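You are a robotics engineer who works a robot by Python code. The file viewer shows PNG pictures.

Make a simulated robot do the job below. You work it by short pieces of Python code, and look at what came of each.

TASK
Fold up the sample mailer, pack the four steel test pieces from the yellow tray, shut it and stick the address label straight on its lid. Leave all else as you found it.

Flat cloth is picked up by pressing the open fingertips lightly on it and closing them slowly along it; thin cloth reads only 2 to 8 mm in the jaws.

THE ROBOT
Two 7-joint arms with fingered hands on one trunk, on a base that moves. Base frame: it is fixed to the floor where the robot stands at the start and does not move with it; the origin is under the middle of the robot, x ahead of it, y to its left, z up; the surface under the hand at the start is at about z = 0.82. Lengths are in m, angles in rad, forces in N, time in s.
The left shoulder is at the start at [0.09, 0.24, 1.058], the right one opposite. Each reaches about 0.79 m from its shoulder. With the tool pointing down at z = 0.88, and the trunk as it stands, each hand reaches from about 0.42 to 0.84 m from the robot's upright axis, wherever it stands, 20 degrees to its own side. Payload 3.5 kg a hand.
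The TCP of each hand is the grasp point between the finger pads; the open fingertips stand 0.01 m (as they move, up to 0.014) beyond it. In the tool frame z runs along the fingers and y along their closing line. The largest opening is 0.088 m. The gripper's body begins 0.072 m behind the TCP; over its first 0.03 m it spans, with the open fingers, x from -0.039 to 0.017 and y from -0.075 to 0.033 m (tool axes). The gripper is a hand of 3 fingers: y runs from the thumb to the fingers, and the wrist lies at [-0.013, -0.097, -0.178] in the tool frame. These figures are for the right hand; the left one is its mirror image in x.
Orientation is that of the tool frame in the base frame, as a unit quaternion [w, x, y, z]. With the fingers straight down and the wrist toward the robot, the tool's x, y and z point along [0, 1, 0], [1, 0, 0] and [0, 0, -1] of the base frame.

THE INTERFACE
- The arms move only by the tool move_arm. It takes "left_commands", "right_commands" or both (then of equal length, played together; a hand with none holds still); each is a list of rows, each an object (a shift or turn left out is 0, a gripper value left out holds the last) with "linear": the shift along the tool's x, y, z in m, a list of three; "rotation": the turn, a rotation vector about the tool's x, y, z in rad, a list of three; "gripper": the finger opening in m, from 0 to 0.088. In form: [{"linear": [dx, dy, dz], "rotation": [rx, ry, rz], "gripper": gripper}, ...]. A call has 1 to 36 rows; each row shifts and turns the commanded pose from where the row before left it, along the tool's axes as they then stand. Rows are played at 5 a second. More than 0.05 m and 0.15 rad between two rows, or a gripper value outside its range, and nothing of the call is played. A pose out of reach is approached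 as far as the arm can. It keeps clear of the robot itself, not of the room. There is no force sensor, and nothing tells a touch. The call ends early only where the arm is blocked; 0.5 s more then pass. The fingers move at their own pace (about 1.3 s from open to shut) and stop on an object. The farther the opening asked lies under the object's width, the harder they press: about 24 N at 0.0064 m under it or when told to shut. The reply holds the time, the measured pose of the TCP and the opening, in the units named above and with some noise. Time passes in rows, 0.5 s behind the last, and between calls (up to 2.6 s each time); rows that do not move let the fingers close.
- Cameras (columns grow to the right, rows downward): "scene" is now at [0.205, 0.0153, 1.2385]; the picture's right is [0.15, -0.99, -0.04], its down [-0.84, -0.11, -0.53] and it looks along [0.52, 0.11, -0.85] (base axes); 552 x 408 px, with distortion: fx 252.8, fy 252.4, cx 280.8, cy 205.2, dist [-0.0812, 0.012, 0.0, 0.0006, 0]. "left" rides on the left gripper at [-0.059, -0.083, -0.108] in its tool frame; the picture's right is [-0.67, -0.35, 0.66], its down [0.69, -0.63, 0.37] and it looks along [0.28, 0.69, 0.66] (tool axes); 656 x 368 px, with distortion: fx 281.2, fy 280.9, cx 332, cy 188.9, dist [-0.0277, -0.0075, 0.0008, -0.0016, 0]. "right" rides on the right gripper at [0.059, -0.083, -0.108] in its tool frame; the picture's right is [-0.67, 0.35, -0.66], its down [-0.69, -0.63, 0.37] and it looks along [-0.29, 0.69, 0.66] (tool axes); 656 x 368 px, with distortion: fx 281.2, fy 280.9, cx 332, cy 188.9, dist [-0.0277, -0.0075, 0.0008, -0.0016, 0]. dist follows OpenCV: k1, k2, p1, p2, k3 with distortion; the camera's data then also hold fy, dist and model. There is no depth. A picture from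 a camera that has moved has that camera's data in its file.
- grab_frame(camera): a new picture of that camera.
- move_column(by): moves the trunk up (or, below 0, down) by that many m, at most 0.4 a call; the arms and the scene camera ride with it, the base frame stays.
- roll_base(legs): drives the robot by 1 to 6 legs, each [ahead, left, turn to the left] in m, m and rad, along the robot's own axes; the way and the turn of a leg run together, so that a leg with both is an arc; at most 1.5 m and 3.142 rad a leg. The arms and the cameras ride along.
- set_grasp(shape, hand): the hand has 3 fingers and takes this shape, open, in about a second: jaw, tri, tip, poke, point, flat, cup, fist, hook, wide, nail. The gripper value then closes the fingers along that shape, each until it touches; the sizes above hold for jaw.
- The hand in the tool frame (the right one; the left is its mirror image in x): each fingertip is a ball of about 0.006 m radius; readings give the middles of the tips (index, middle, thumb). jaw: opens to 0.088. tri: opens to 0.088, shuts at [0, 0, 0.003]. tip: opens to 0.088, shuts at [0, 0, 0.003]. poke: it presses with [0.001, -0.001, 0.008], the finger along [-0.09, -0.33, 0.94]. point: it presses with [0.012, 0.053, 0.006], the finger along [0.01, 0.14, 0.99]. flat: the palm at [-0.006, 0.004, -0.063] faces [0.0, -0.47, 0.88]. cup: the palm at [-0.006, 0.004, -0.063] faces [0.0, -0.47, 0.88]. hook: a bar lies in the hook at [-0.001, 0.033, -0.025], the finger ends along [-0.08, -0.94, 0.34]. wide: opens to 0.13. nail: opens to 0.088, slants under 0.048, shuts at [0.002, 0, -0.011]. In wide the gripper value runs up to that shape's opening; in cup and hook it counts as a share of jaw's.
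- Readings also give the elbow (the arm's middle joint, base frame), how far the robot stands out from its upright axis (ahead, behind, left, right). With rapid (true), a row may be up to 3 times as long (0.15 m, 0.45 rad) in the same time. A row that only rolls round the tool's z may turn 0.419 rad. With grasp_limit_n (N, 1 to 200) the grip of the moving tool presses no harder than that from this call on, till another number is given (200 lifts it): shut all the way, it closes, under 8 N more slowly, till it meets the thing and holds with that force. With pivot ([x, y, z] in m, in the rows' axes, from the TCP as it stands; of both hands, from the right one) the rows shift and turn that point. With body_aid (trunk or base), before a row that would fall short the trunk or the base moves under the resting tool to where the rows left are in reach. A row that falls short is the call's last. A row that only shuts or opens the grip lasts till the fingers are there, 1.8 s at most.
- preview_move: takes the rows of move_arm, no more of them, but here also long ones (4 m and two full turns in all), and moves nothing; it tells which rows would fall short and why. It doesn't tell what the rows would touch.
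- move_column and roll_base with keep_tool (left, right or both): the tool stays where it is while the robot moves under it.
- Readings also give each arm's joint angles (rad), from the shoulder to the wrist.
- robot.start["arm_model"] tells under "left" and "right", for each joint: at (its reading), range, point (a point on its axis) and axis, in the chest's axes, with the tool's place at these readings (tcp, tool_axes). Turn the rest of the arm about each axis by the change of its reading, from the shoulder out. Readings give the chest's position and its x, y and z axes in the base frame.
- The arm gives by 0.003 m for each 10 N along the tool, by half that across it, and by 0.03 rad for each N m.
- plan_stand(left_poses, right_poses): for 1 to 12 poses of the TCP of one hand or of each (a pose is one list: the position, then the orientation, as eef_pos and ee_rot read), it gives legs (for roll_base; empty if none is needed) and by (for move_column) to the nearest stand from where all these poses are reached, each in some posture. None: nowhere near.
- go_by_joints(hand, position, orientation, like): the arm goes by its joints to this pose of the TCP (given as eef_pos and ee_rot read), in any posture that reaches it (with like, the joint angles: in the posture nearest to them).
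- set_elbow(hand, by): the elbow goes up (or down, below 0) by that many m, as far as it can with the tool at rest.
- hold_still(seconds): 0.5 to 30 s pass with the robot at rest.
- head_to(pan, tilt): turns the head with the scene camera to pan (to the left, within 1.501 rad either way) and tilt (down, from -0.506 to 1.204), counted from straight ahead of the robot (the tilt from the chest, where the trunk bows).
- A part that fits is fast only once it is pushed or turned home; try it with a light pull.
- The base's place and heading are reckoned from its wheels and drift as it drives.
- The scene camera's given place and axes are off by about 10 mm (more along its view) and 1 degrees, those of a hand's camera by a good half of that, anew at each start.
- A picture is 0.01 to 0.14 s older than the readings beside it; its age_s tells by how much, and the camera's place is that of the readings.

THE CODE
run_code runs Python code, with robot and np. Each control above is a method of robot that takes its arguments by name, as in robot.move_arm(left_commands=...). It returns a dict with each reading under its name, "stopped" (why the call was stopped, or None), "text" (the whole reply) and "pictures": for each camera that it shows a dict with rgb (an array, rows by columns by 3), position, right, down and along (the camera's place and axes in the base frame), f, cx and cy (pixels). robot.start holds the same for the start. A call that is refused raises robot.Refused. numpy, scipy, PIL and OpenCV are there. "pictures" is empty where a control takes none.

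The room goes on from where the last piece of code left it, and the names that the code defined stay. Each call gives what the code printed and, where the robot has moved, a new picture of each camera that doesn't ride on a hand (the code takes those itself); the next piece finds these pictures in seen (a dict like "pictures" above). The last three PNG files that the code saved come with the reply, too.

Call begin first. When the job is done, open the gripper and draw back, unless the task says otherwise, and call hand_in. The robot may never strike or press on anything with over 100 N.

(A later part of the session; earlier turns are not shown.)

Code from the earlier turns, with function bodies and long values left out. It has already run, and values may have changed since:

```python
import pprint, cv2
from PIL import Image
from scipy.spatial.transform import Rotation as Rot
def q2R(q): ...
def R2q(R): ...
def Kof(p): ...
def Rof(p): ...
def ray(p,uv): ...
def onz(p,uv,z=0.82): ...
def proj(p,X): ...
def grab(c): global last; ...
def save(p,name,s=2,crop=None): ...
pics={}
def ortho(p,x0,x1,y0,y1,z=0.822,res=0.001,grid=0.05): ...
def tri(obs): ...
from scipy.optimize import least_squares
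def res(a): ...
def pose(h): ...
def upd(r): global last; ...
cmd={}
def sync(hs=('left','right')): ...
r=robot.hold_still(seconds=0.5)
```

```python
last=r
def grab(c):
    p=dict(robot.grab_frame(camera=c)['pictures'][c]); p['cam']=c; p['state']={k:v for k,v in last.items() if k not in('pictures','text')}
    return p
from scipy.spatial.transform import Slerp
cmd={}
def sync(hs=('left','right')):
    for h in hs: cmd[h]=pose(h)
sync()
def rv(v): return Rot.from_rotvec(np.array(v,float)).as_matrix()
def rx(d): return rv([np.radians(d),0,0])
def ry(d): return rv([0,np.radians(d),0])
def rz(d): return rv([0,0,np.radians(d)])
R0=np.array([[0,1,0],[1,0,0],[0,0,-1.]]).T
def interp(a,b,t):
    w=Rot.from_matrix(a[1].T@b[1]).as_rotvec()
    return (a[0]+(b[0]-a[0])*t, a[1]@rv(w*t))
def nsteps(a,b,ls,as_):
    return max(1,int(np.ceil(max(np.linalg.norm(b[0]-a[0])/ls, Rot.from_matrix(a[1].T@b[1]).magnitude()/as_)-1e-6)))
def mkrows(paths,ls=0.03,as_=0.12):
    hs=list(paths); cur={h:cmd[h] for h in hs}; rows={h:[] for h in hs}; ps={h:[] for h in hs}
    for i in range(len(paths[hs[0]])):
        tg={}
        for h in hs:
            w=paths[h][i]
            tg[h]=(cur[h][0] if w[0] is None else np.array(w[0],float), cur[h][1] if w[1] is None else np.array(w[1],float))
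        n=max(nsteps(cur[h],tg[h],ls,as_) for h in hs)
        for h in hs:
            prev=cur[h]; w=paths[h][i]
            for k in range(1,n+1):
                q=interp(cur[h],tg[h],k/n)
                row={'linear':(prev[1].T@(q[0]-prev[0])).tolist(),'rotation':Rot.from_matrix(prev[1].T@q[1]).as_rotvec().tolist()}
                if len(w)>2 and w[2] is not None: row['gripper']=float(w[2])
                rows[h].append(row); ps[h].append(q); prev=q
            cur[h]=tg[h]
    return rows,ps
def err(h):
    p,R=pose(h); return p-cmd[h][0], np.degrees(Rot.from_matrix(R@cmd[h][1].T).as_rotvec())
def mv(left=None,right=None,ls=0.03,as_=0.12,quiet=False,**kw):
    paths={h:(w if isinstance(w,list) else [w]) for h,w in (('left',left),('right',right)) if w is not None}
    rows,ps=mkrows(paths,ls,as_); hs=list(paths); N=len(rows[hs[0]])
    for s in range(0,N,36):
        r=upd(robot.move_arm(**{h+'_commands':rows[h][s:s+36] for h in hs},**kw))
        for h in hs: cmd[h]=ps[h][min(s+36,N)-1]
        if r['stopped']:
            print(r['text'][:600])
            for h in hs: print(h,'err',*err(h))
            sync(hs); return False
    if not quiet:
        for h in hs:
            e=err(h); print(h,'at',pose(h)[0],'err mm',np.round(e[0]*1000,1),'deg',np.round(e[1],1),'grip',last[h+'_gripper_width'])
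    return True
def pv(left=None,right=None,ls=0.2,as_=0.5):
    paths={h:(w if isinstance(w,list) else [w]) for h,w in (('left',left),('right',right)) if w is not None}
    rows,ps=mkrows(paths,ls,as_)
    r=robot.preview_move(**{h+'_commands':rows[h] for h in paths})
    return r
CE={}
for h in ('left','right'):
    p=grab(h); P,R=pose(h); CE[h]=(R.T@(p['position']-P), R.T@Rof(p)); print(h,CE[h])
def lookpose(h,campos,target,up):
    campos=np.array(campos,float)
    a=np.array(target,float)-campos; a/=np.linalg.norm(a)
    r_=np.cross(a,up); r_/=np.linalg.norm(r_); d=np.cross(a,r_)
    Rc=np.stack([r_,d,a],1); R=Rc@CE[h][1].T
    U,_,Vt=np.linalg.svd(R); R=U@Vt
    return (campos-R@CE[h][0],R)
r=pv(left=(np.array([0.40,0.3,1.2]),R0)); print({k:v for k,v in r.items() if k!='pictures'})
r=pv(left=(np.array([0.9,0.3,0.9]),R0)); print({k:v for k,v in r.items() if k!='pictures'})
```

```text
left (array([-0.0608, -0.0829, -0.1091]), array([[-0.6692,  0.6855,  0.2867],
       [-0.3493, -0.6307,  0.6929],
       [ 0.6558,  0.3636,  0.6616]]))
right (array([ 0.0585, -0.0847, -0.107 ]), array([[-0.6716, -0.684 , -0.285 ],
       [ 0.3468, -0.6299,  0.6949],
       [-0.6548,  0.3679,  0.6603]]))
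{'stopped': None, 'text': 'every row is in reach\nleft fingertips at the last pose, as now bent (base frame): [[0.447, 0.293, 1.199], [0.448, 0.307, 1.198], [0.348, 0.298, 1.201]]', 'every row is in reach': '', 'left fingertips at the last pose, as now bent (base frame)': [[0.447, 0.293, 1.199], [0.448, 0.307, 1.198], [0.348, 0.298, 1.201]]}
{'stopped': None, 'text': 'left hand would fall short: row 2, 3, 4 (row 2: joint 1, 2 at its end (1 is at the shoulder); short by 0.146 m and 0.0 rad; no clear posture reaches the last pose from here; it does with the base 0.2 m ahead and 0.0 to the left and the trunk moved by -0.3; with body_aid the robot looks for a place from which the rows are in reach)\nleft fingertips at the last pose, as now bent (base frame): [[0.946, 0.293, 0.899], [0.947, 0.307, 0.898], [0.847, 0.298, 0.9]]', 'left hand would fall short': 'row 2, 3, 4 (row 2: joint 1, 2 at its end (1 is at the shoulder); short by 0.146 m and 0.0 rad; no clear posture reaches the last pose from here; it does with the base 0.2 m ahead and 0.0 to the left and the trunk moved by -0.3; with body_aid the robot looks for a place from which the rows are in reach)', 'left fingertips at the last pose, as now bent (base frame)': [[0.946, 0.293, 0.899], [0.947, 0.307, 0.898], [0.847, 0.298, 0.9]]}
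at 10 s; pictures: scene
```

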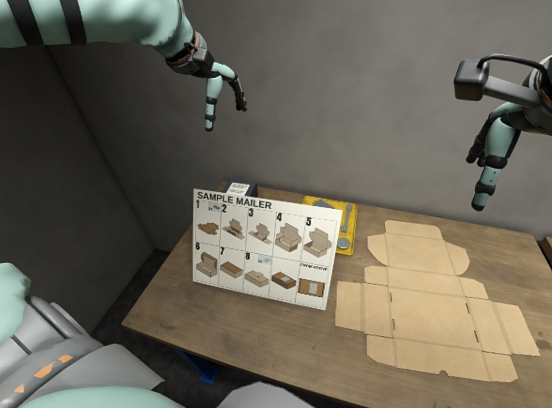

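```python
print(pv(left=[(np.array([0.30,0.45,1.25]),rz(16)@R0),(np.array([0.28,0.47,1.06]),rz(16)@R0)])['text'])
print(pv(right=[(np.array([0.30,-0.1,1.25]),rz(16)@R0),(np.array([0.36,0.05,1.1]),rz(40)@R0)])['text'])
mv(left=(np.array([0.31,0.45,1.28]),rz(16)@R0))
upd(robot.move_column(by=-0.2)); sync(); print(last['text'])
p=grab('left'); save(p,'left.png'); pics['c1']=p
```

```text
every row is in reach
left fingertips at the last pose, as now bent (base frame): [[0.326, 0.477, 1.06], [0.323, 0.491, 1.059], [0.229, 0.454, 1.061]]
right hand would fall short: row 1, 2 (row 1: joint 4 at its end (1 is at the shoulder); short by 0.025 m and 0.052 rad; another posture of the arm reaches the last pose; with body_aid the robot looks for a place from which the rows are in reach)
right fingertips at the last pose, as now bent (base frame): [[0.394, 0.085, 1.099], [0.404, 0.075, 1.098], [0.321, 0.017, 1.099]]
left at [0.308  0.4492 1.2818] err mm [-2.  -0.8  1.8] deg [-0.3  0.1 -0.1] grip 0.0876
t: 15.6
left_eef_pos: [0.3071, 0.4489, 1.0834]
left_ee_rot: [-0.002, 0.603, 0.798, -0.001]
left_gripper_width: 0.0876
left_shape: jaw
left_fingertips: [[-0.0048, 0.0496, 0.0018], [0.0089, 0.0505, 0.0035], [0.0009, -0.0498, 0.0006]]
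left_joint angles: [1.632, 2.569, -1.243, 2.395, 2.101, -1.26, 0.93]
left_elbow: [-0.0729, 0.4725, 1.2318]
right_eef_pos: [0.3996, -0.0542, 1.1608]
right_ee_rot: [-0.002, 0.707, 0.707, 0.0]
right_gripper_width: 0.0874
right_shape: jaw
right_fingertips: [[0.0045, 0.0485, 0.0014], [-0.0095, 0.0493, 0.0027], [0.0001, -0.0496, 0.0012]]
right_joint angles: [2.423, 1.054, -1.442, 2.121, -2.007, 1.787, -2.103]
right_elbow: [0.2726, -0.3526, 1.3433]
trunk travel left (down, up): [-0.2, 0.255]
robot x, y, heading: [0.0003, 0.001, 0.001]
stands out: [0.464, 0.23, 0.544, 0.412]
chest position: [0.0228, -0.0005, 1.1208]
chest axes: [[0.9849, -0.0002, -0.1729], [0.0, 1.0, -0.0009], [0.1729, 0.0009, 0.9849]]
head pan, tilt: [0.501, 0.749]
at 16 s; pictures: scene, left.png
```

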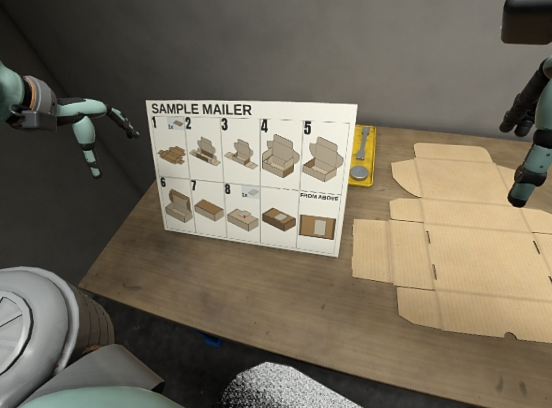

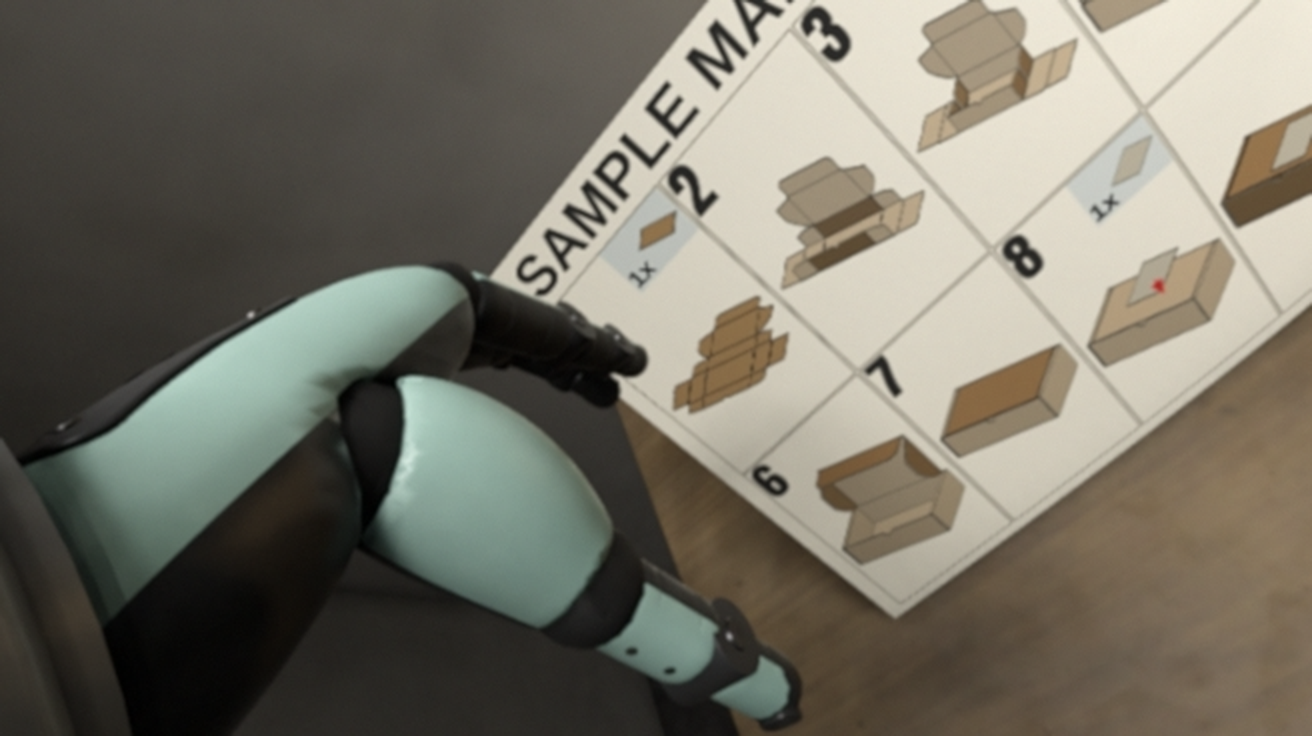

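```python
upd(robot.move_column(by=0.17)); sync()
mv(left=(np.array([0.40,0.28,1.28]),R0), right=(np.array([0.42,-0.24,1.28]),R0))
upd(robot.roll_base(legs=[[-0.08,0,0],[0,0,0.26],[-0.018,-0.40,0]])); sync()
upd(robot.head_to(pan=0,tilt=0.85)); print(last['text'])
p=grab('scene'); pics['b0']=p; save(p,'scene.png')
Image.fromarray(ortho(p,0.2,1.1,-0.8,0.3,res=0.001)).save('o1.png')
```

```text
left at [0.4007 0.2801 1.281 ] err mm [0.7 0.1 1. ] deg [-0.2 -0.1  0.4] grip 0.0876
right at [ 0.4181 -0.2398  1.2844] err mm [-1.9  0.2  4.4] deg [ 0.2  0.  -0.2] grip 0.0874
t: 26.3
left_eef_pos: [0.3236, -0.0239, 1.2802]
left_ee_rot: [0.001, 0.614, 0.789, -0.001]
left_gripper_width: 0.0876
left_shape: jaw
left_fingertips: [[-0.0048, 0.0496, 0.0018], [0.0089, 0.0505, 0.0035], [0.0009, -0.0498, 0.0006]]
left_joint angles: [1.059, 1.503, -0.433, 2.213, 2.061, -1.923, 1.595]
left_elbow: [0.0259, 0.1401, 1.3521]
right_eef_pos: [0.4672, -0.5262, 1.2851]
right_ee_rot: [0.001, 0.616, 0.788, 0.001]
right_gripper_width: 0.0874
right_shape: jaw
right_fingertips: [[0.0045, 0.0485, 0.0014], [-0.0095, 0.0493, 0.0027], [0.0001, -0.0496, 0.0012]]
right_joint angles: [2.049, 1.559, -1.609, 2.197, -2.044, 1.456, -2.45]
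right_elbow: [0.2585, -0.8278, 1.4573]
trunk travel left (down, up): [-0.37, 0.085]
robot x, y, heading: [-0.0032, -0.3918, 0.242]
stands out: [0.483, 0.262, 0.58, 0.553]
chest position: [-0.0192, -0.3994, 1.2949]
chest axes: [[0.9699, 0.2424, -0.0222], [-0.2424, 0.9702, -0.0003], [0.0214, 0.0057, 0.9998]]
head pan, tilt: [-0.002, 0.85]
at 26 s; pictures: scene, scene.png, o1.png
```

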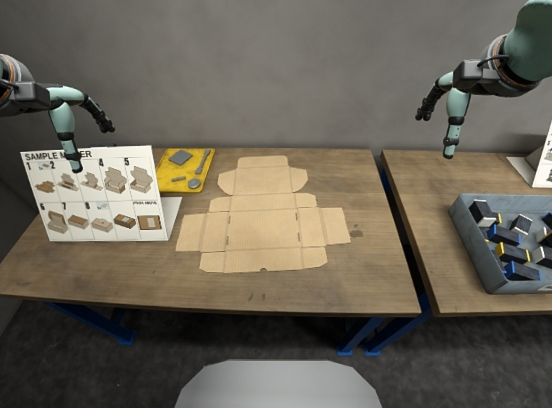

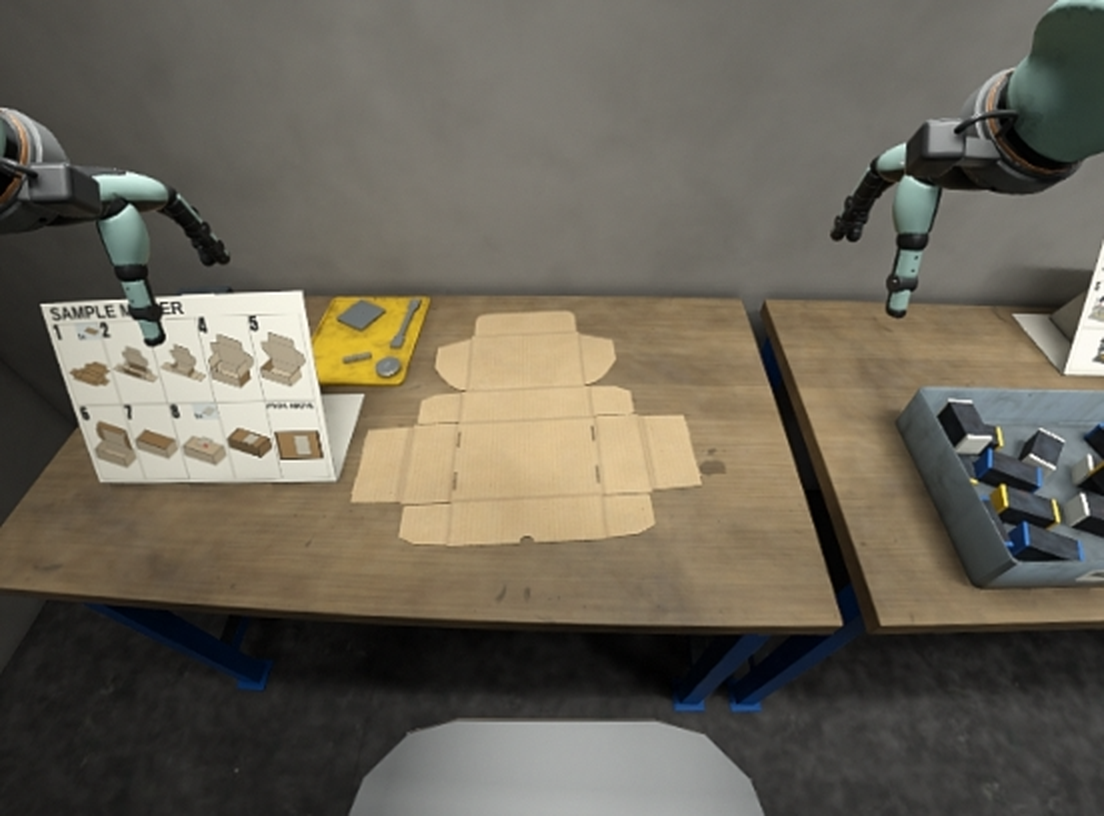

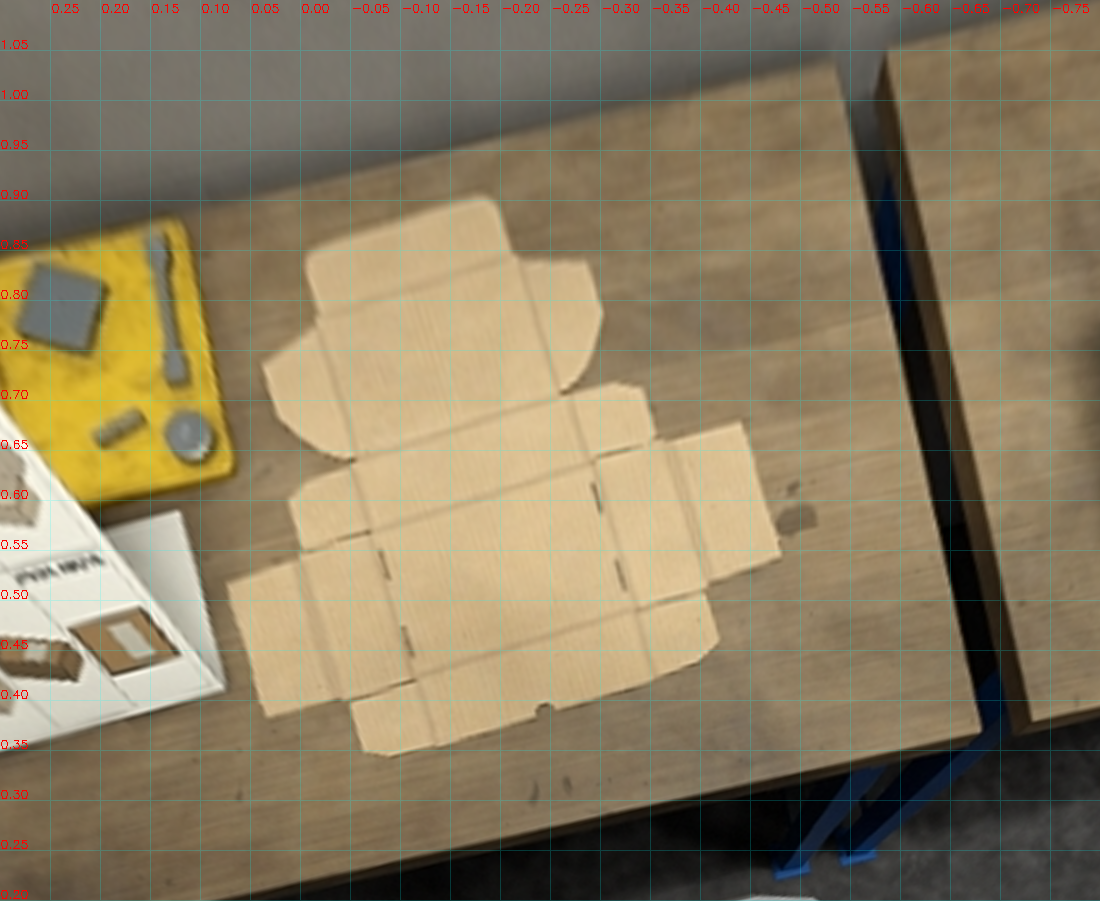

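```python
W_o=np.array([-0.0032,-0.3918,0]); W_R=rz(np.degrees(0.242))
def toW(p): return (np.array(p,float)-W_o)@W_R
def toB(p): return np.array(p,float)@W_R.T+W_o
def pose(h):
    return toW(last[h+'_eef_pos']), W_R.T@q2R(last[h+'_ee_rot'])
def picW(p):
    p=dict(p); p['position']=toW(p['position'])
    for k in('right','down','along'): p[k]=W_R.T@np.array(p[k])
    return p
CAL={}
def applycal(p):
    c=p['cam']
    if c in CAL:
        R=p['R_raw']; t=p['pos_raw']
        R2=R@rv(CAL[c][3:]); p['position']=t+R@CAL[c][:3]
        p['right'],p['down'],p['along']=R2[:,0],R2[:,1],R2[:,2]
    return p
def grab(c):
    p=picW(robot.grab_frame(camera=c)['pictures'][c]); p['cam']=c; p['state']={k:v for k,v in last.items() if k not in('pictures','text')}
    U,_,Vt=np.linalg.svd(Rof(p)); p['R_raw']=U@Vt; p['pos_raw']=p['position'].copy()
    return applycal(p)
sync(); print(cmd)
mv(left=(np.array([0.46,0.17,1.28]),R0), right=(np.array([0.46,-0.10,1.28]),R0))
upd(robot.move_column(by=-0.2)); sync(); print(last['text'])
cal=[]
for c in ('left','right','scene'):
    p=grab(c); cal.append(p); save(p,c+'.png')
```

```text
{'left': (array([0.4054, 0.2789, 1.2802]), array([[-0.0062,  1.    , -0.0003],
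       [ 1.    ,  0.0062, -0.0028],
       [-0.0028, -0.0004, -1.    ]])), 'right': (array([ 0.4245, -0.2432,  1.2851]), array([[-0.0018,  1.    ,  0.0028],
       [ 1.    ,  0.0018, -0.0003],
       [-0.0003,  0.0028, -1.    ]]))}
left at [0.459  0.1693 1.2804] err mm [-1.  -0.7  0.4] deg [-0.2 -0.1  0. ] grip 0.0876
right at [ 0.4608 -0.1002  1.2789] err mm [ 0.8 -0.2 -1.1] deg [-0.  -0.2  0.1] grip 0.0874
t: 31.4
left_eef_pos: [0.4021, -0.1192, 1.0823]
left_ee_rot: [0.0, 0.616, 0.788, -0.002]
left_gripper_width: 0.0876
left_shape: jaw
left_fingertips: [[-0.0048, 0.0496, 0.0018], [0.0089, 0.0505, 0.0035], [0.0009, -0.0498, 0.0006]]
left_joint angles: [1.937, 1.384, -1.105, 2.246, 2.079, -1.871, 1.927]
left_elbow: [0.1571, 0.11, 1.2128]
right_eef_pos: [0.4657, -0.3795, 1.0807]
right_ee_rot: [0.001, 0.616, 0.787, 0.002]
right_gripper_width: 0.0874
right_shape: jaw
right_fingertips: [[0.0045, 0.0485, 0.0014], [-0.0095, 0.0493, 0.0027], [0.0001, -0.0496, 0.0012]]
right_joint angles: [2.276, 1.18, -1.466, 2.187, -2.154, 1.709, -2.133]
right_elbow: [0.3829, -0.7035, 1.271]
trunk travel left (down, up): [-0.17, 0.285]
robot x, y, heading: [-0.0032, -0.3918, 0.242]
stands out: [0.518, 0.262, 0.516, 0.458]
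chest position: [0.0375, -0.3844, 1.0914]
chest axes: [[0.9479, 0.2368, -0.213], [-0.2424, 0.9702, -0.0002], [0.2066, 0.0518, 0.9771]]
head pan, tilt: [-0.002, 0.85]
at 31 s; pictures: scene, left.png, right.png, scene.png
```

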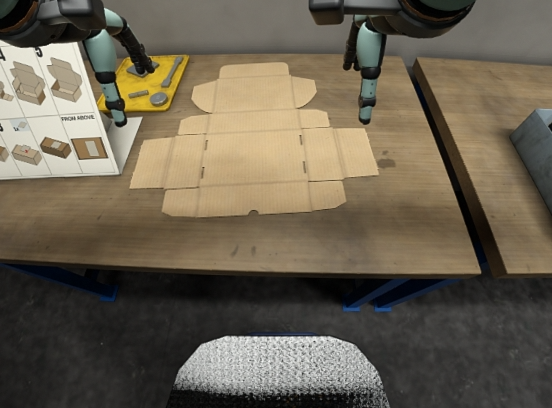

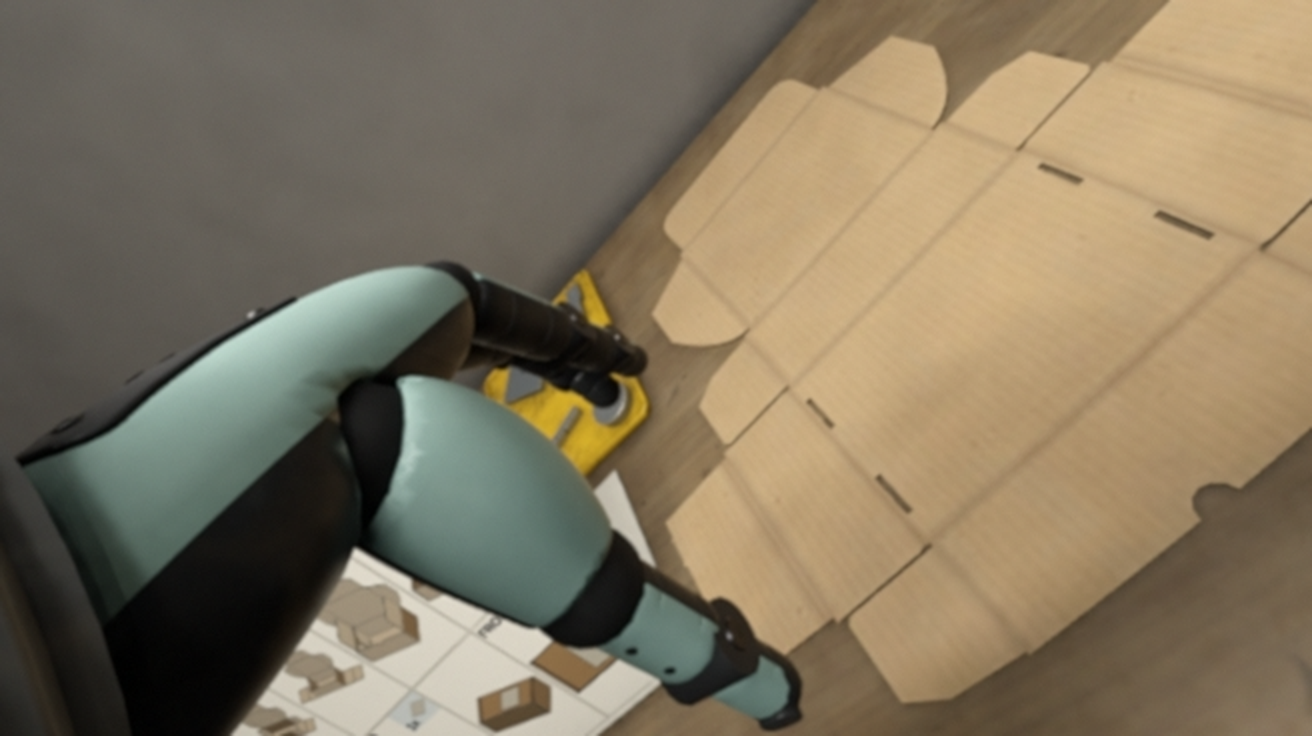

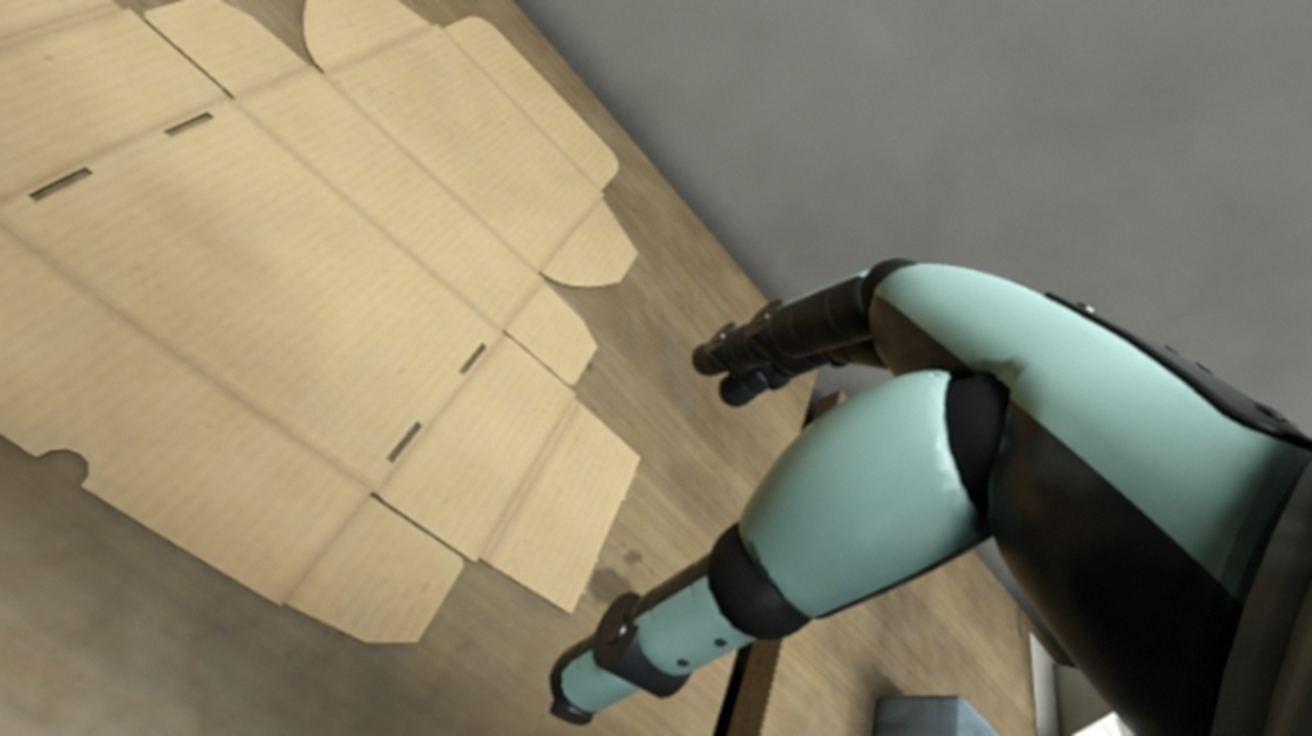

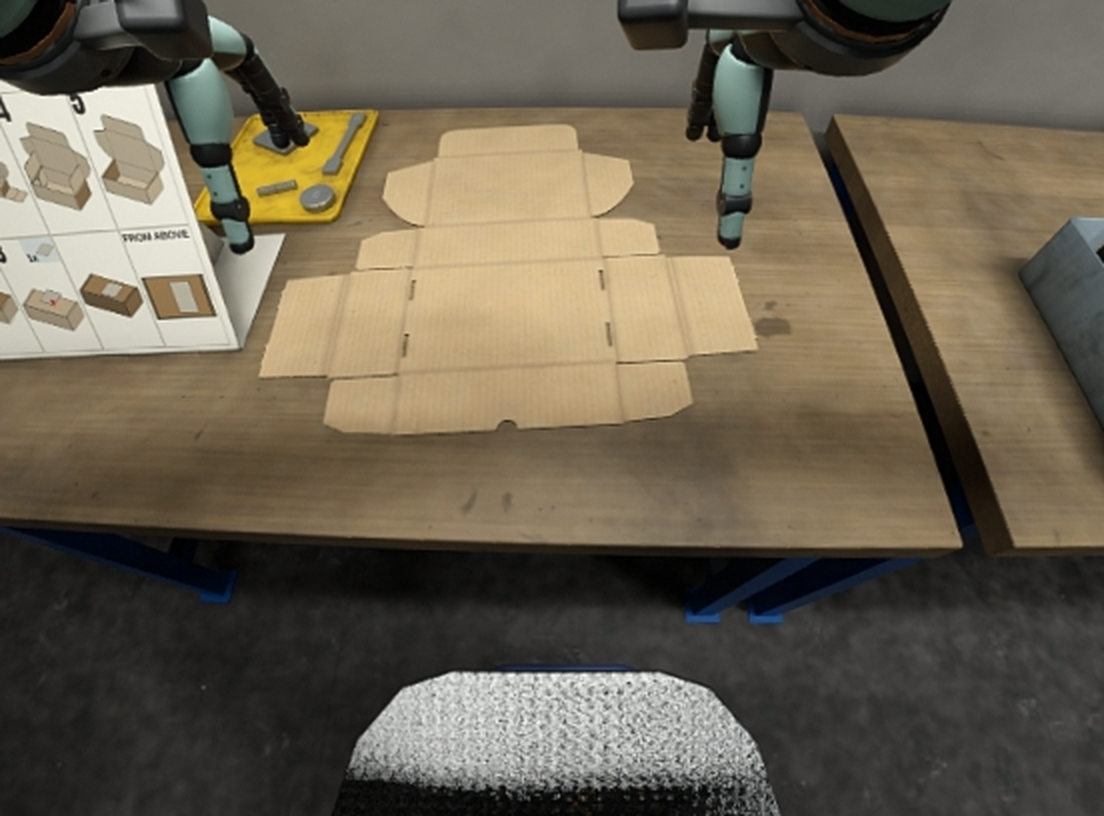

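```python
views=[((0.52,0.20,1.00,-25,0),(0.52,-0.08,1.00,25,0)),
       ((0.60,0.17,1.06,-45,0),(0.60,-0.06,1.06,45,0)),
       ((0.66,0.14,0.98,-20,15),(0.66,-0.08,0.98,20,15)),
       ((0.50,0.16,0.93,0,-10),(0.50,-0.12,0.93,0,-10)),
       ((0.52,0.22,1.10,-10,20),(0.52,-0.10,1.10,10,20))]
for L,Rr in views:
    a=(np.array(L[:3]),rz(L[3])@ry(L[4])@R0); b=(np.array(Rr[:3]),rz(Rr[3])@ry(Rr[4])@R0)
    t=pv(left=a,right=b)['text']; print(t[:200])
    if 'every row' not in t: continue
    mv(left=a,right=b); upd(robot.hold_still(seconds=0.5))
    for c in ('left','right'):
        cal.append(grab(c))
for pan,tilt in [(0.35,0.7),(-0.3,0.6),(0.1,0.65)]:
    upd(robot.head_to(pan=pan,tilt=tilt)); cal.append(grab('scene'))
def sheet(ps,name,cols=2,s=1):
    ims=[p['rgb'] if isinstance(p,dict) else p for p in ps]
    h=max(i.shape[0] for i in ims); w=max(i.shape[1] for i in ims); rows=(len(ims)+cols-1)//cols
    S=np.zeros((rows*h,cols*w,3),np.uint8)
    for k,i in enumerate(ims): S[(k//cols)*h:(k//cols)*h+i.shape[0],(k%cols)*w:(k%cols)*w+i.shape[1]]=i
    save(S,name,s)
sheet(cal[3:9],'a.png'); sheet(cal[9:],'b.png'); print(len(cal))
```

```text
every row is in reach
left fingertips at the last pose, as now bent (base frame): [[0.501, -0.086, 0.997], [0.505, -0.073, 0.996], [0.405, -0.062, 0.998]]
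right fingertips at the last pose, as now ben
left at [0.5209 0.2008 0.9993] err mm [ 0.9  0.8 -0.7] deg [ 0.1 -0.2  0. ] grip 0.0876
right at [ 0.5191 -0.0806  0.9997] err mm [-0.9 -0.6 -0.3] deg [-0.2  0.3  0.1] grip 0.0874
right hand would fall short: row 1 (row 1: joint 7 at its end (1 is at the shoulder); short by 0.025 m and 0.087 rad; another posture of the arm reaches the last pose; with body_aid the robot looks fo
right hand would fall short: row 1 (row 1: joint 7 at its end (1 is at the shoulder); short by 0.012 m and 0.017 rad; another posture of the arm reaches the last pose; with body_aid the robot looks fo
every row is in reach
left fingertips at the last pose, as now bent (base frame): [[0.493, -0.108, 0.936], [0.491, -0.095, 0.935], [0.397, -0.127, 0.919]]
right fingertips at the last pose, as now ben
left at [0.5012 0.1613 0.9294] err mm [ 1.2  1.3 -0.6] deg [-0.2 -0.2 -0.1] grip 0.0876
right at [ 0.5    -0.121   0.9286] err mm [-0.  -1.  -1.4] deg [-0.3  0.5  0. ] grip 0.0876
every row is in reach
left fingertips at the last pose, as now bent (base frame): [[0.495, -0.054, 1.081], [0.494, -0.04, 1.08], [0.402, -0.056, 1.115]]
right fingertips at the last pose, as now bent 
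left at [0.5207 0.2203 1.0995] err mm [ 0.7  0.3 -0.5] deg [-0.   0.  -0.2] grip 0.0876
right at [ 0.5232 -0.1006  1.0977] err mm [ 3.2 -0.6 -2.3] deg [-0.2  0.6  0. ] grip 0.0876
12
at 42 s; pictures: scene, a.png, b.png
```

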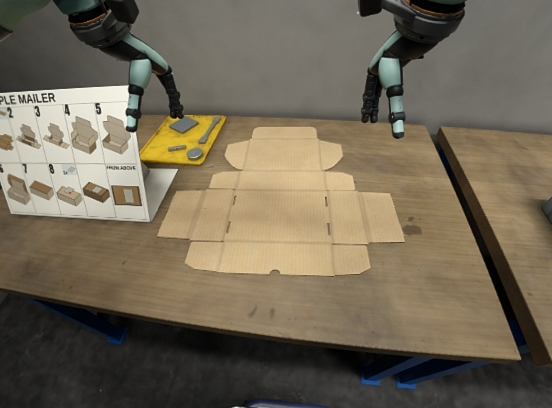

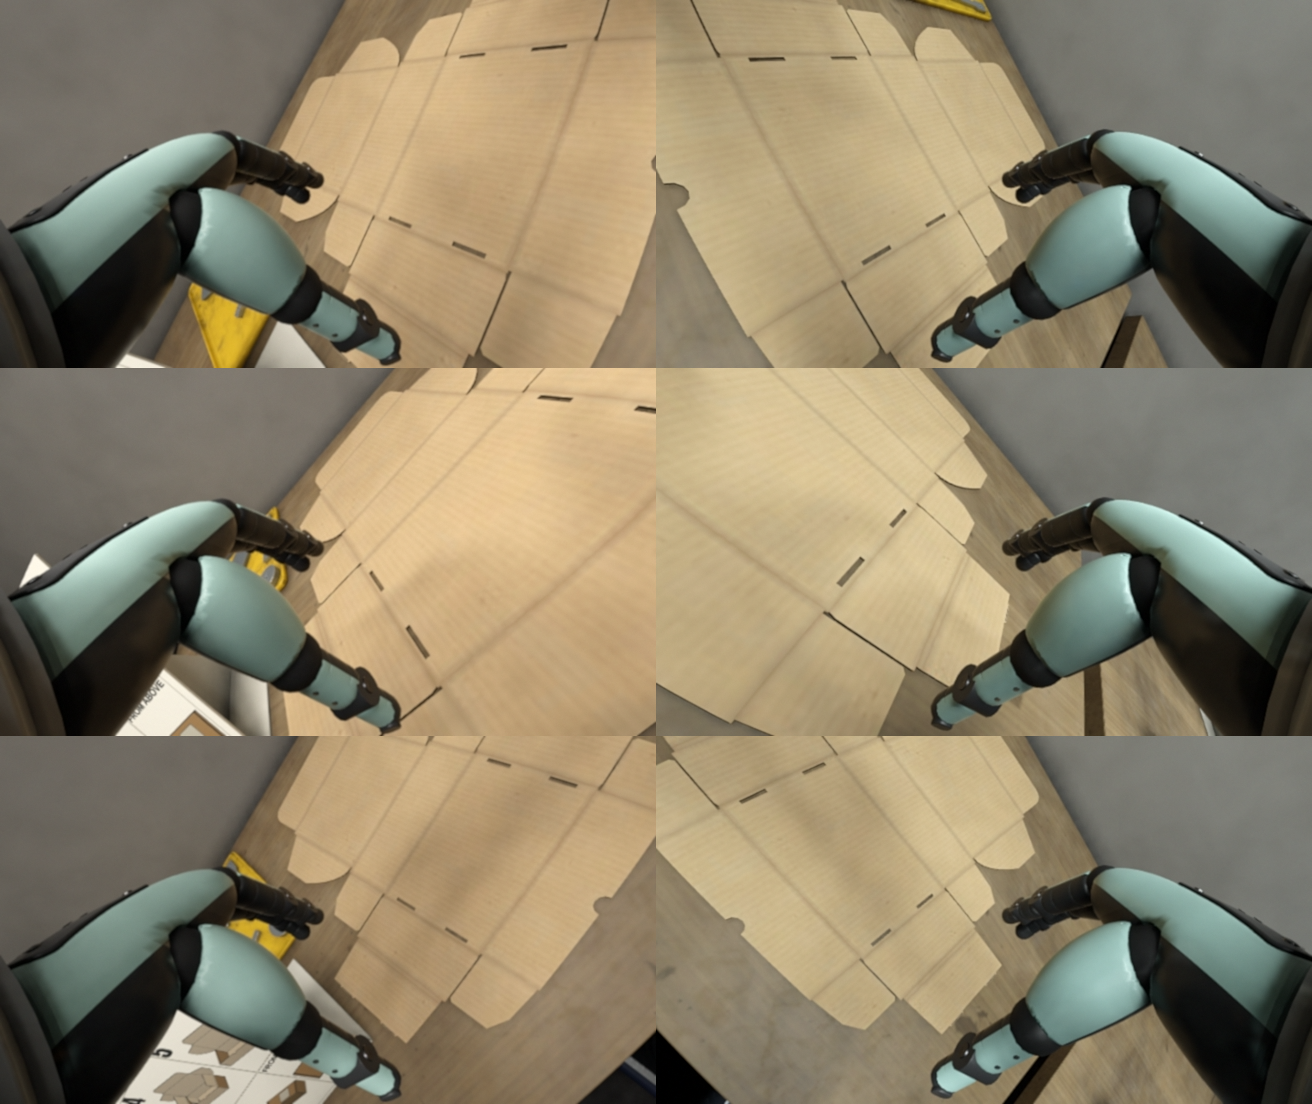

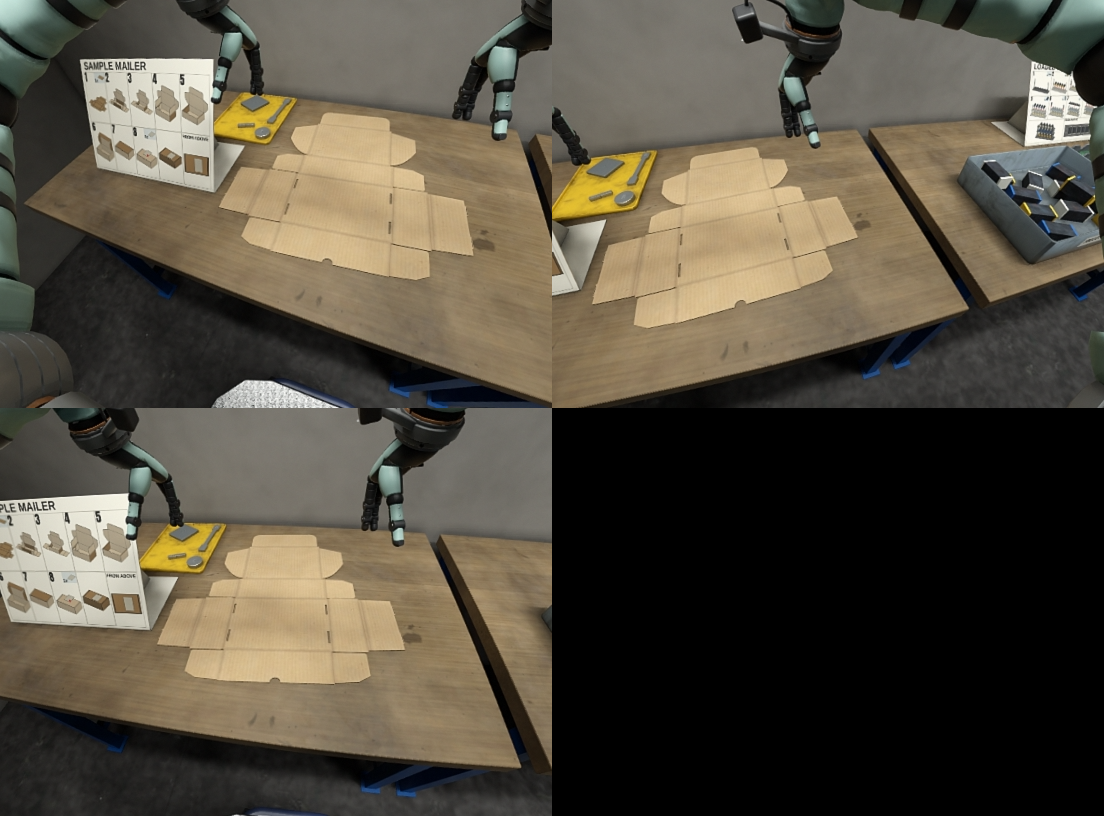

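```python
Image.fromarray(ortho(cal[2],0.38,0.98,-0.25,0.40,res=0.0006)).save('o1.png')
Image.fromarray(ortho(cal[0],0.38,0.98,-0.25,0.40,res=0.0006)).save('o2.png')
Image.fromarray(ortho(cal[1],0.38,0.98,-0.25,0.40,res=0.0006)).save('o3.png')
```

```text
at 42 s; pictures: o1.png, o2.png, o3.png
```

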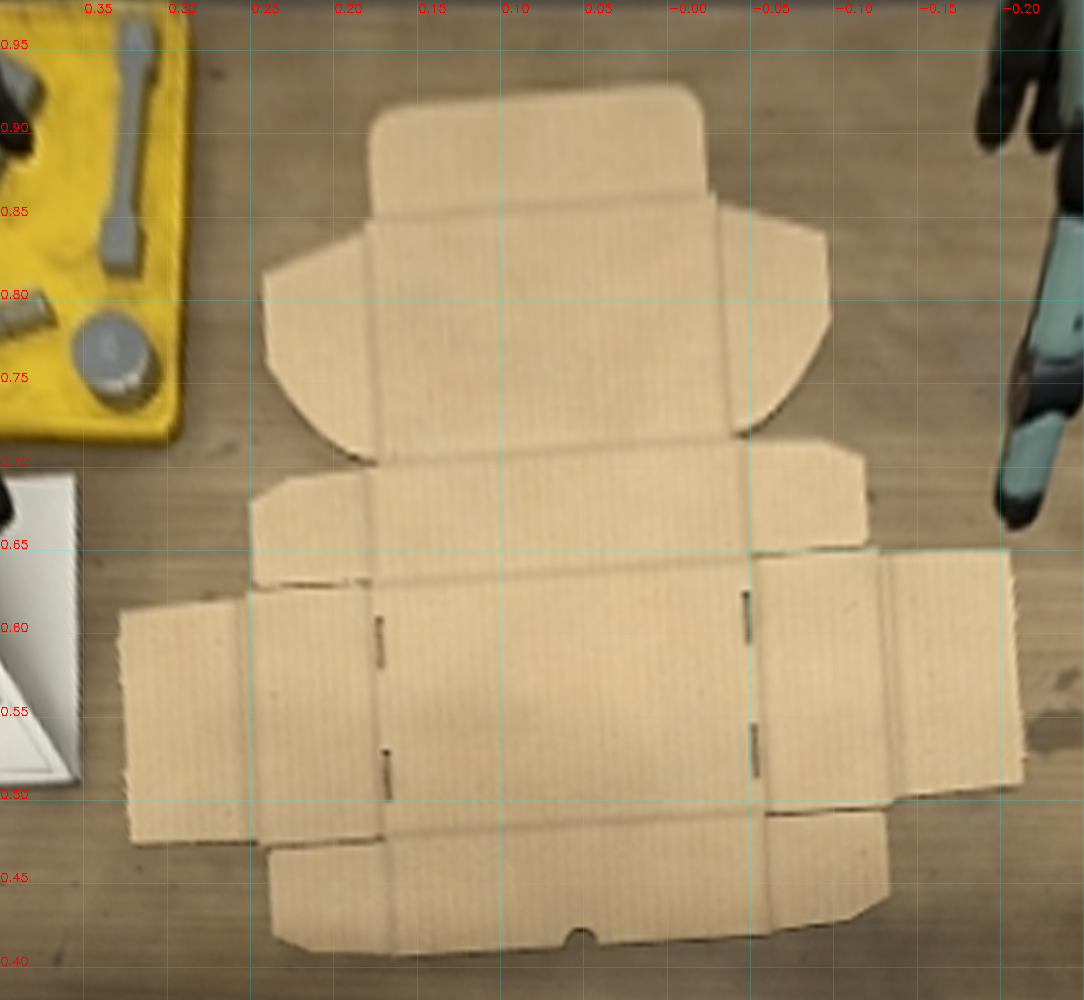

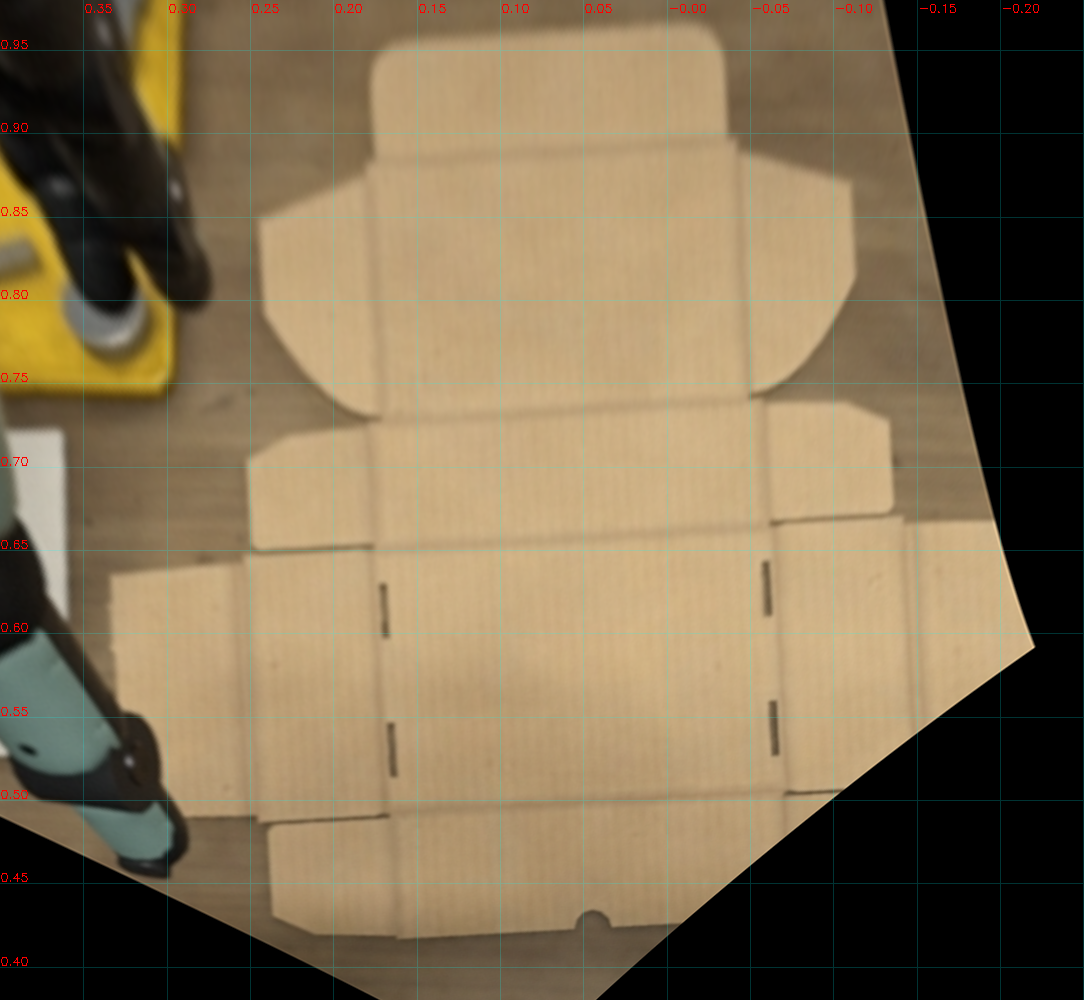

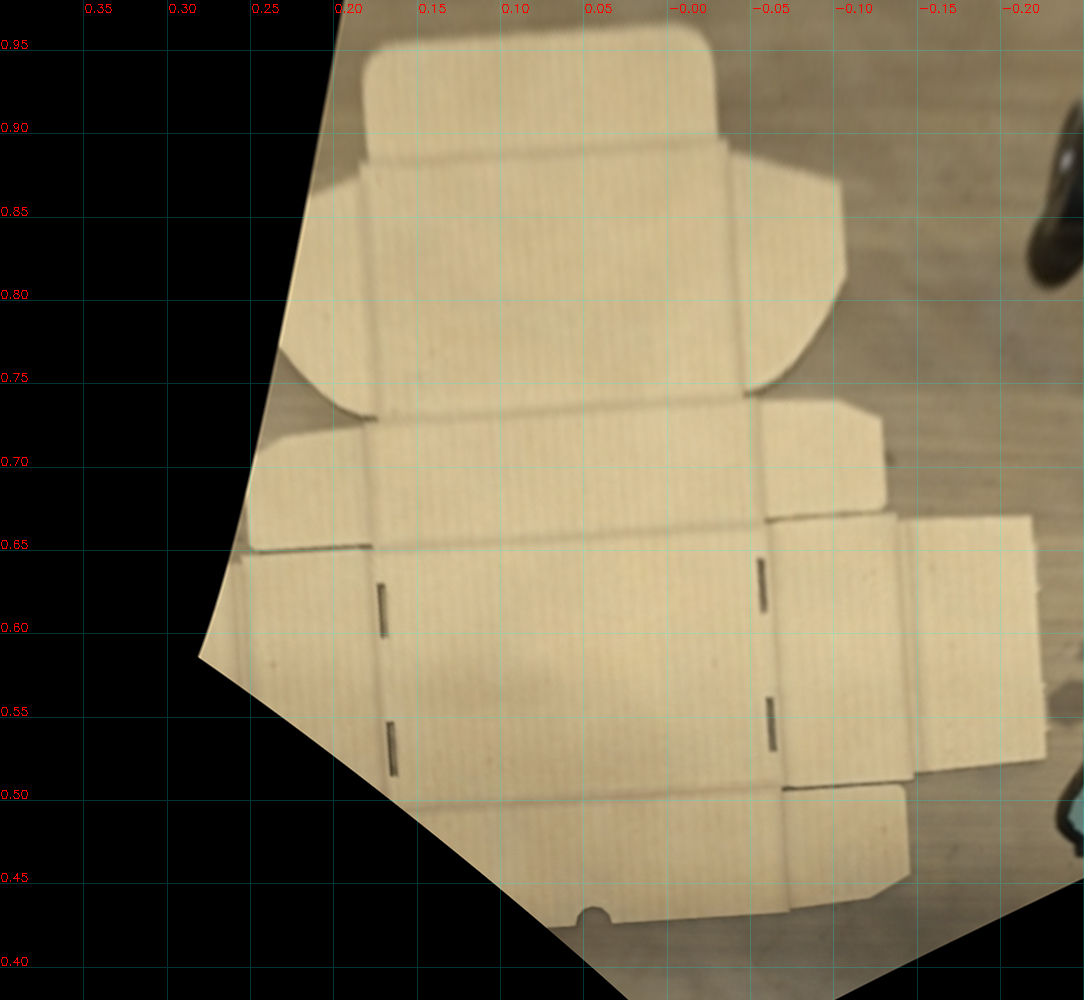

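```python
def px2w(c,r): return np.array([0.98-r*0.0006,0.40-c*0.0006,0.822])
F=[(1,c) for c in [(381,610),(392,748),(762,585),(771,723),(594,915),(1032,516),(1046,758),(910,875),(783,788),(765,520),(841,182),(745,393),(728,140),(362,163),(378,418),(372,547),(882,418),(905,783),(890,513),(790,910),(705,35),(372,52)]]
F+=[(0,c) for c in [(111,575),(259,220),(248,460),(272,915),(388,816),(262,820),(250,552),(397,937)]]
def patch(p,X,h,res=0.0005):
    im=ortho(p,X[0]-h,X[0]+h-1e-9,X[1]-h,X[1]+h-1e-9,z=X[2],res=res,grid=0)
    return cv2.GaussianBlur(cv2.cvtColor(im,cv2.COLOR_RGB2GRAY).astype(np.float32),(0,0),1.5), im
def match(ref,p,X,S,h=0.022,res=0.0005,X2=None):
    if X2 is None: X2=X
    t,_=patch(ref,X,h); s,_=patch(p,X2,h+S)
    m=cv2.matchTemplate(s,t,cv2.TM_CCOEFF_NORMED); _,sc,_,loc=cv2.minMaxLoc(m)
    c0=(m.shape[0]-1)/2
    Y=X2+np.array([-(loc[1]-c0)*res,-(loc[0]-c0)*res,0])
    return proj(p,Y)[0],sc,Y
def collect(S_h,S_s,Xs=None):
    obs=[]
    for j,(ri,c) in enumerate(F):
        X=px2w(*c) if Xs is None else Xs[j]
        for i,p in enumerate(cal):
            uv0=proj(p,X)[0]; H_,W_=p['rgb'].shape[:2]
            if not(10<uv0[0]<W_-10 and 10<uv0[1]<H_-10): continue
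            X2=X
            if p['cam']=='scene' and 'scene' not in CAL: X2=X+np.array([-0.02,0.005,0])
            uv,sc,Y=match(cal[ri],p,X,S_s if p['cam']=='scene' else S_h,X2=X2)
            if sc>0.85: obs.append((j,i,uv,sc))
    return obs
def BA(obs,X0):
    cams=['left','right','scene']; n=len(X0)
    def unpack(a): return {c:a[6*k:6*k+6] for k,c in enumerate(cams)}, a[18:18+3*n].reshape(n,3), a[18+3*n:].reshape(-1,6)
    byv={}
    for j,i,uv,sc in obs: byv.setdefault(i,[]).append((j,uv))
    def f(a):
        C,X,D=unpack(a); out=[]
        for i,l in byv.items():
            p=cal[i]; c=C[p['cam']]+D[i]; R=p['R_raw']@rv(c[3:]); t=p['pos_raw']+p['R_raw']@c[:3]
            q=dict(p,position=t,right=R[:,0],down=R[:,1],along=R[:,2])
            out.append(((proj(q,X[[j for j,_ in l]])-np.array([u for _,u in l]))/0.5).ravel())
        for c in cams:
            k=1 if c=='scene' else 0.55
            out+= [C[c][:3]/(0.01*k),C[c][3:]/(0.017*k)]
        out+=[(D[:,:3]/0.0005).ravel(),(D[:,3:]/0.002).ravel(),(X[:,2]-X[:,2].mean())/0.01]
        return np.concatenate(out)
    a0=np.r_[np.concatenate([CAL.get(c,np.zeros(6)) for c in cams]),X0.ravel(),np.zeros(6*len(cal))]
    s=least_squares(f,a0,loss='soft_l1',x_scale=0.001,max_nfev=40)
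    C,X,D=unpack(s.x); r_=s.fun[:2*len(obs)]*0.5
    print('rms',np.sqrt((r_**2).mean()),'med',np.median(abs(r_)),len(obs)); return C,X,D
X0=np.array([px2w(*c) for _,c in F])
obs=collect(0.015,0.025); C,X,D=BA(obs,X0)
CAL.update(C); [applycal(p) for p in cal]
obs=collect(0.006,0.006,X); C,X,D=BA(obs,X)
CAL.update(C); [applycal(p) for p in cal]
print(C)
for j,x in enumerate(X): print(F[j],x,sum(o[0]==j for o in obs))
```

```text
rms 1.3105144623733247 med 0.07992593996459618 244
rms 0.5108686062826764 med 0.0723666165501271 244
{'left': array([ 0.0004, -0.0007,  0.003 , -0.0087,  0.0023,  0.0036]), 'right': array([-0.0021, -0.0037, -0.0006, -0.0104, -0.002 ,  0.0011]), 'scene': array([ 0.0112, -0.0075, -0.0056,  0.0041, -0.0113,  0.0038])}
(1, (381, 610)) [0.6064 0.1709 0.825 ] 11
(1, (392, 748)) [0.5257 0.166  0.8248] 1
(1, (762, 585)) [ 0.6184 -0.0537  0.8257] 12
(1, (771, 723)) [ 0.5388 -0.0585  0.8256] 11
(1, (594, 915)) [0.4259 0.047  0.8257] 8
(1, (1032, 516)) [ 0.6595 -0.2132  0.8244] 7
(1, (1046, 758)) [ 0.517  -0.2216  0.8248] 1
(1, (910, 875)) [ 0.4476 -0.1395  0.827 ] 6
(1, (783, 788)) [ 0.5001 -0.0655  0.8252] 10
(1, (765, 520)) [ 0.6578 -0.0561  0.825 ] 11
(1, (841, 182)) [ 0.8544 -0.1021  0.8249] 9
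(1, (745, 393)) [ 0.7321 -0.0449  0.8247] 11
(1, (728, 140)) [ 0.8792 -0.0361  0.8247] 10
(1, (362, 163)) [0.8676 0.1791 0.8243] 9
(1, (378, 418)) [0.7193 0.1719 0.8241] 10
(1, (372, 547)) [0.6437 0.1761 0.8244] 10
(1, (882, 418)) [ 0.7168 -0.125   0.8252] 10
(1, (905, 783)) [ 0.5025 -0.1375  0.8257] 8
(1, (890, 513)) [ 0.6613 -0.1301  0.8249] 9
(1, (790, 910)) [ 0.4241 -0.067   0.8257] 7
(1, (705, 35)) [ 0.9407 -0.0229  0.8246] 10
(1, (372, 52)) [0.9311 0.173  0.8242] 8
(0, (111, 575)) [0.6299 0.3316 0.8237] 6
(0, (259, 220)) [0.8372 0.244  0.8241] 8
(0, (248, 460)) [0.6979 0.2512 0.8231] 9
(0, (272, 915)) [0.4295 0.2358 0.8248] 1
(0, (388, 816)) [0.488  0.1679 0.8246] 10
(0, (262, 820)) [0.4852 0.2423 0.8243] 7
(0, (250, 552)) [0.6431 0.2496 0.8246] 8
(0, (397, 937)) [0.4163 0.1622 0.8252] 6
at 42 s; pictures: none, as the robot has not moved
```

```python
def inframe(p,o,yaw):
    R=rz(yaw); q=dict(p); q['position']=(p['position']-np.array([o[0],o[1],0]))@R
    for k in('right','down','along'): q[k]=R.T@p[k]
    return q
Bo=np.array([0.5725,0.0557]); Byaw=3.1
ims=[ortho(inframe(p,Bo,Byaw),-0.17,0.39,-0.30,0.30,z=0.8248,res=0.0005,grid=0).astype(float) for p in cal if p['cam']!='scene']
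A=np.stack(ims); bad=(A.sum(-1)<200)|(A[...,0]<A[...,2]+10); A[bad]=np.nan
import warnings; warnings.simplefilter('ignore')
M=np.nan_to_num(np.nanmedian(A,0)).astype(np.uint8).copy()
for x in np.arange(-0.15,0.39,0.05):
    r=int(round((0.39-x)/0.0005)); cv2.line(M,(0,r),(15,r),(255,0,0),1); cv2.putText(M,'%.2f'%x,(0,r-2),0,0.4,(255,0,0),1)
for y in np.arange(-0.3,0.3,0.05):
    c=int(round((0.3-y)/0.0005)); cv2.line(M,(c,0),(c,15),(255,0,0),1); cv2.putText(M,'%.2f'%y,(c,25),0,0.4,(255,0,0),1)
Image.fromarray(M).save('m.png')
save(cal[6],'a.png',4,(130,100,380,368))
```

```text
at 42 s; pictures: m.png, a.png
```

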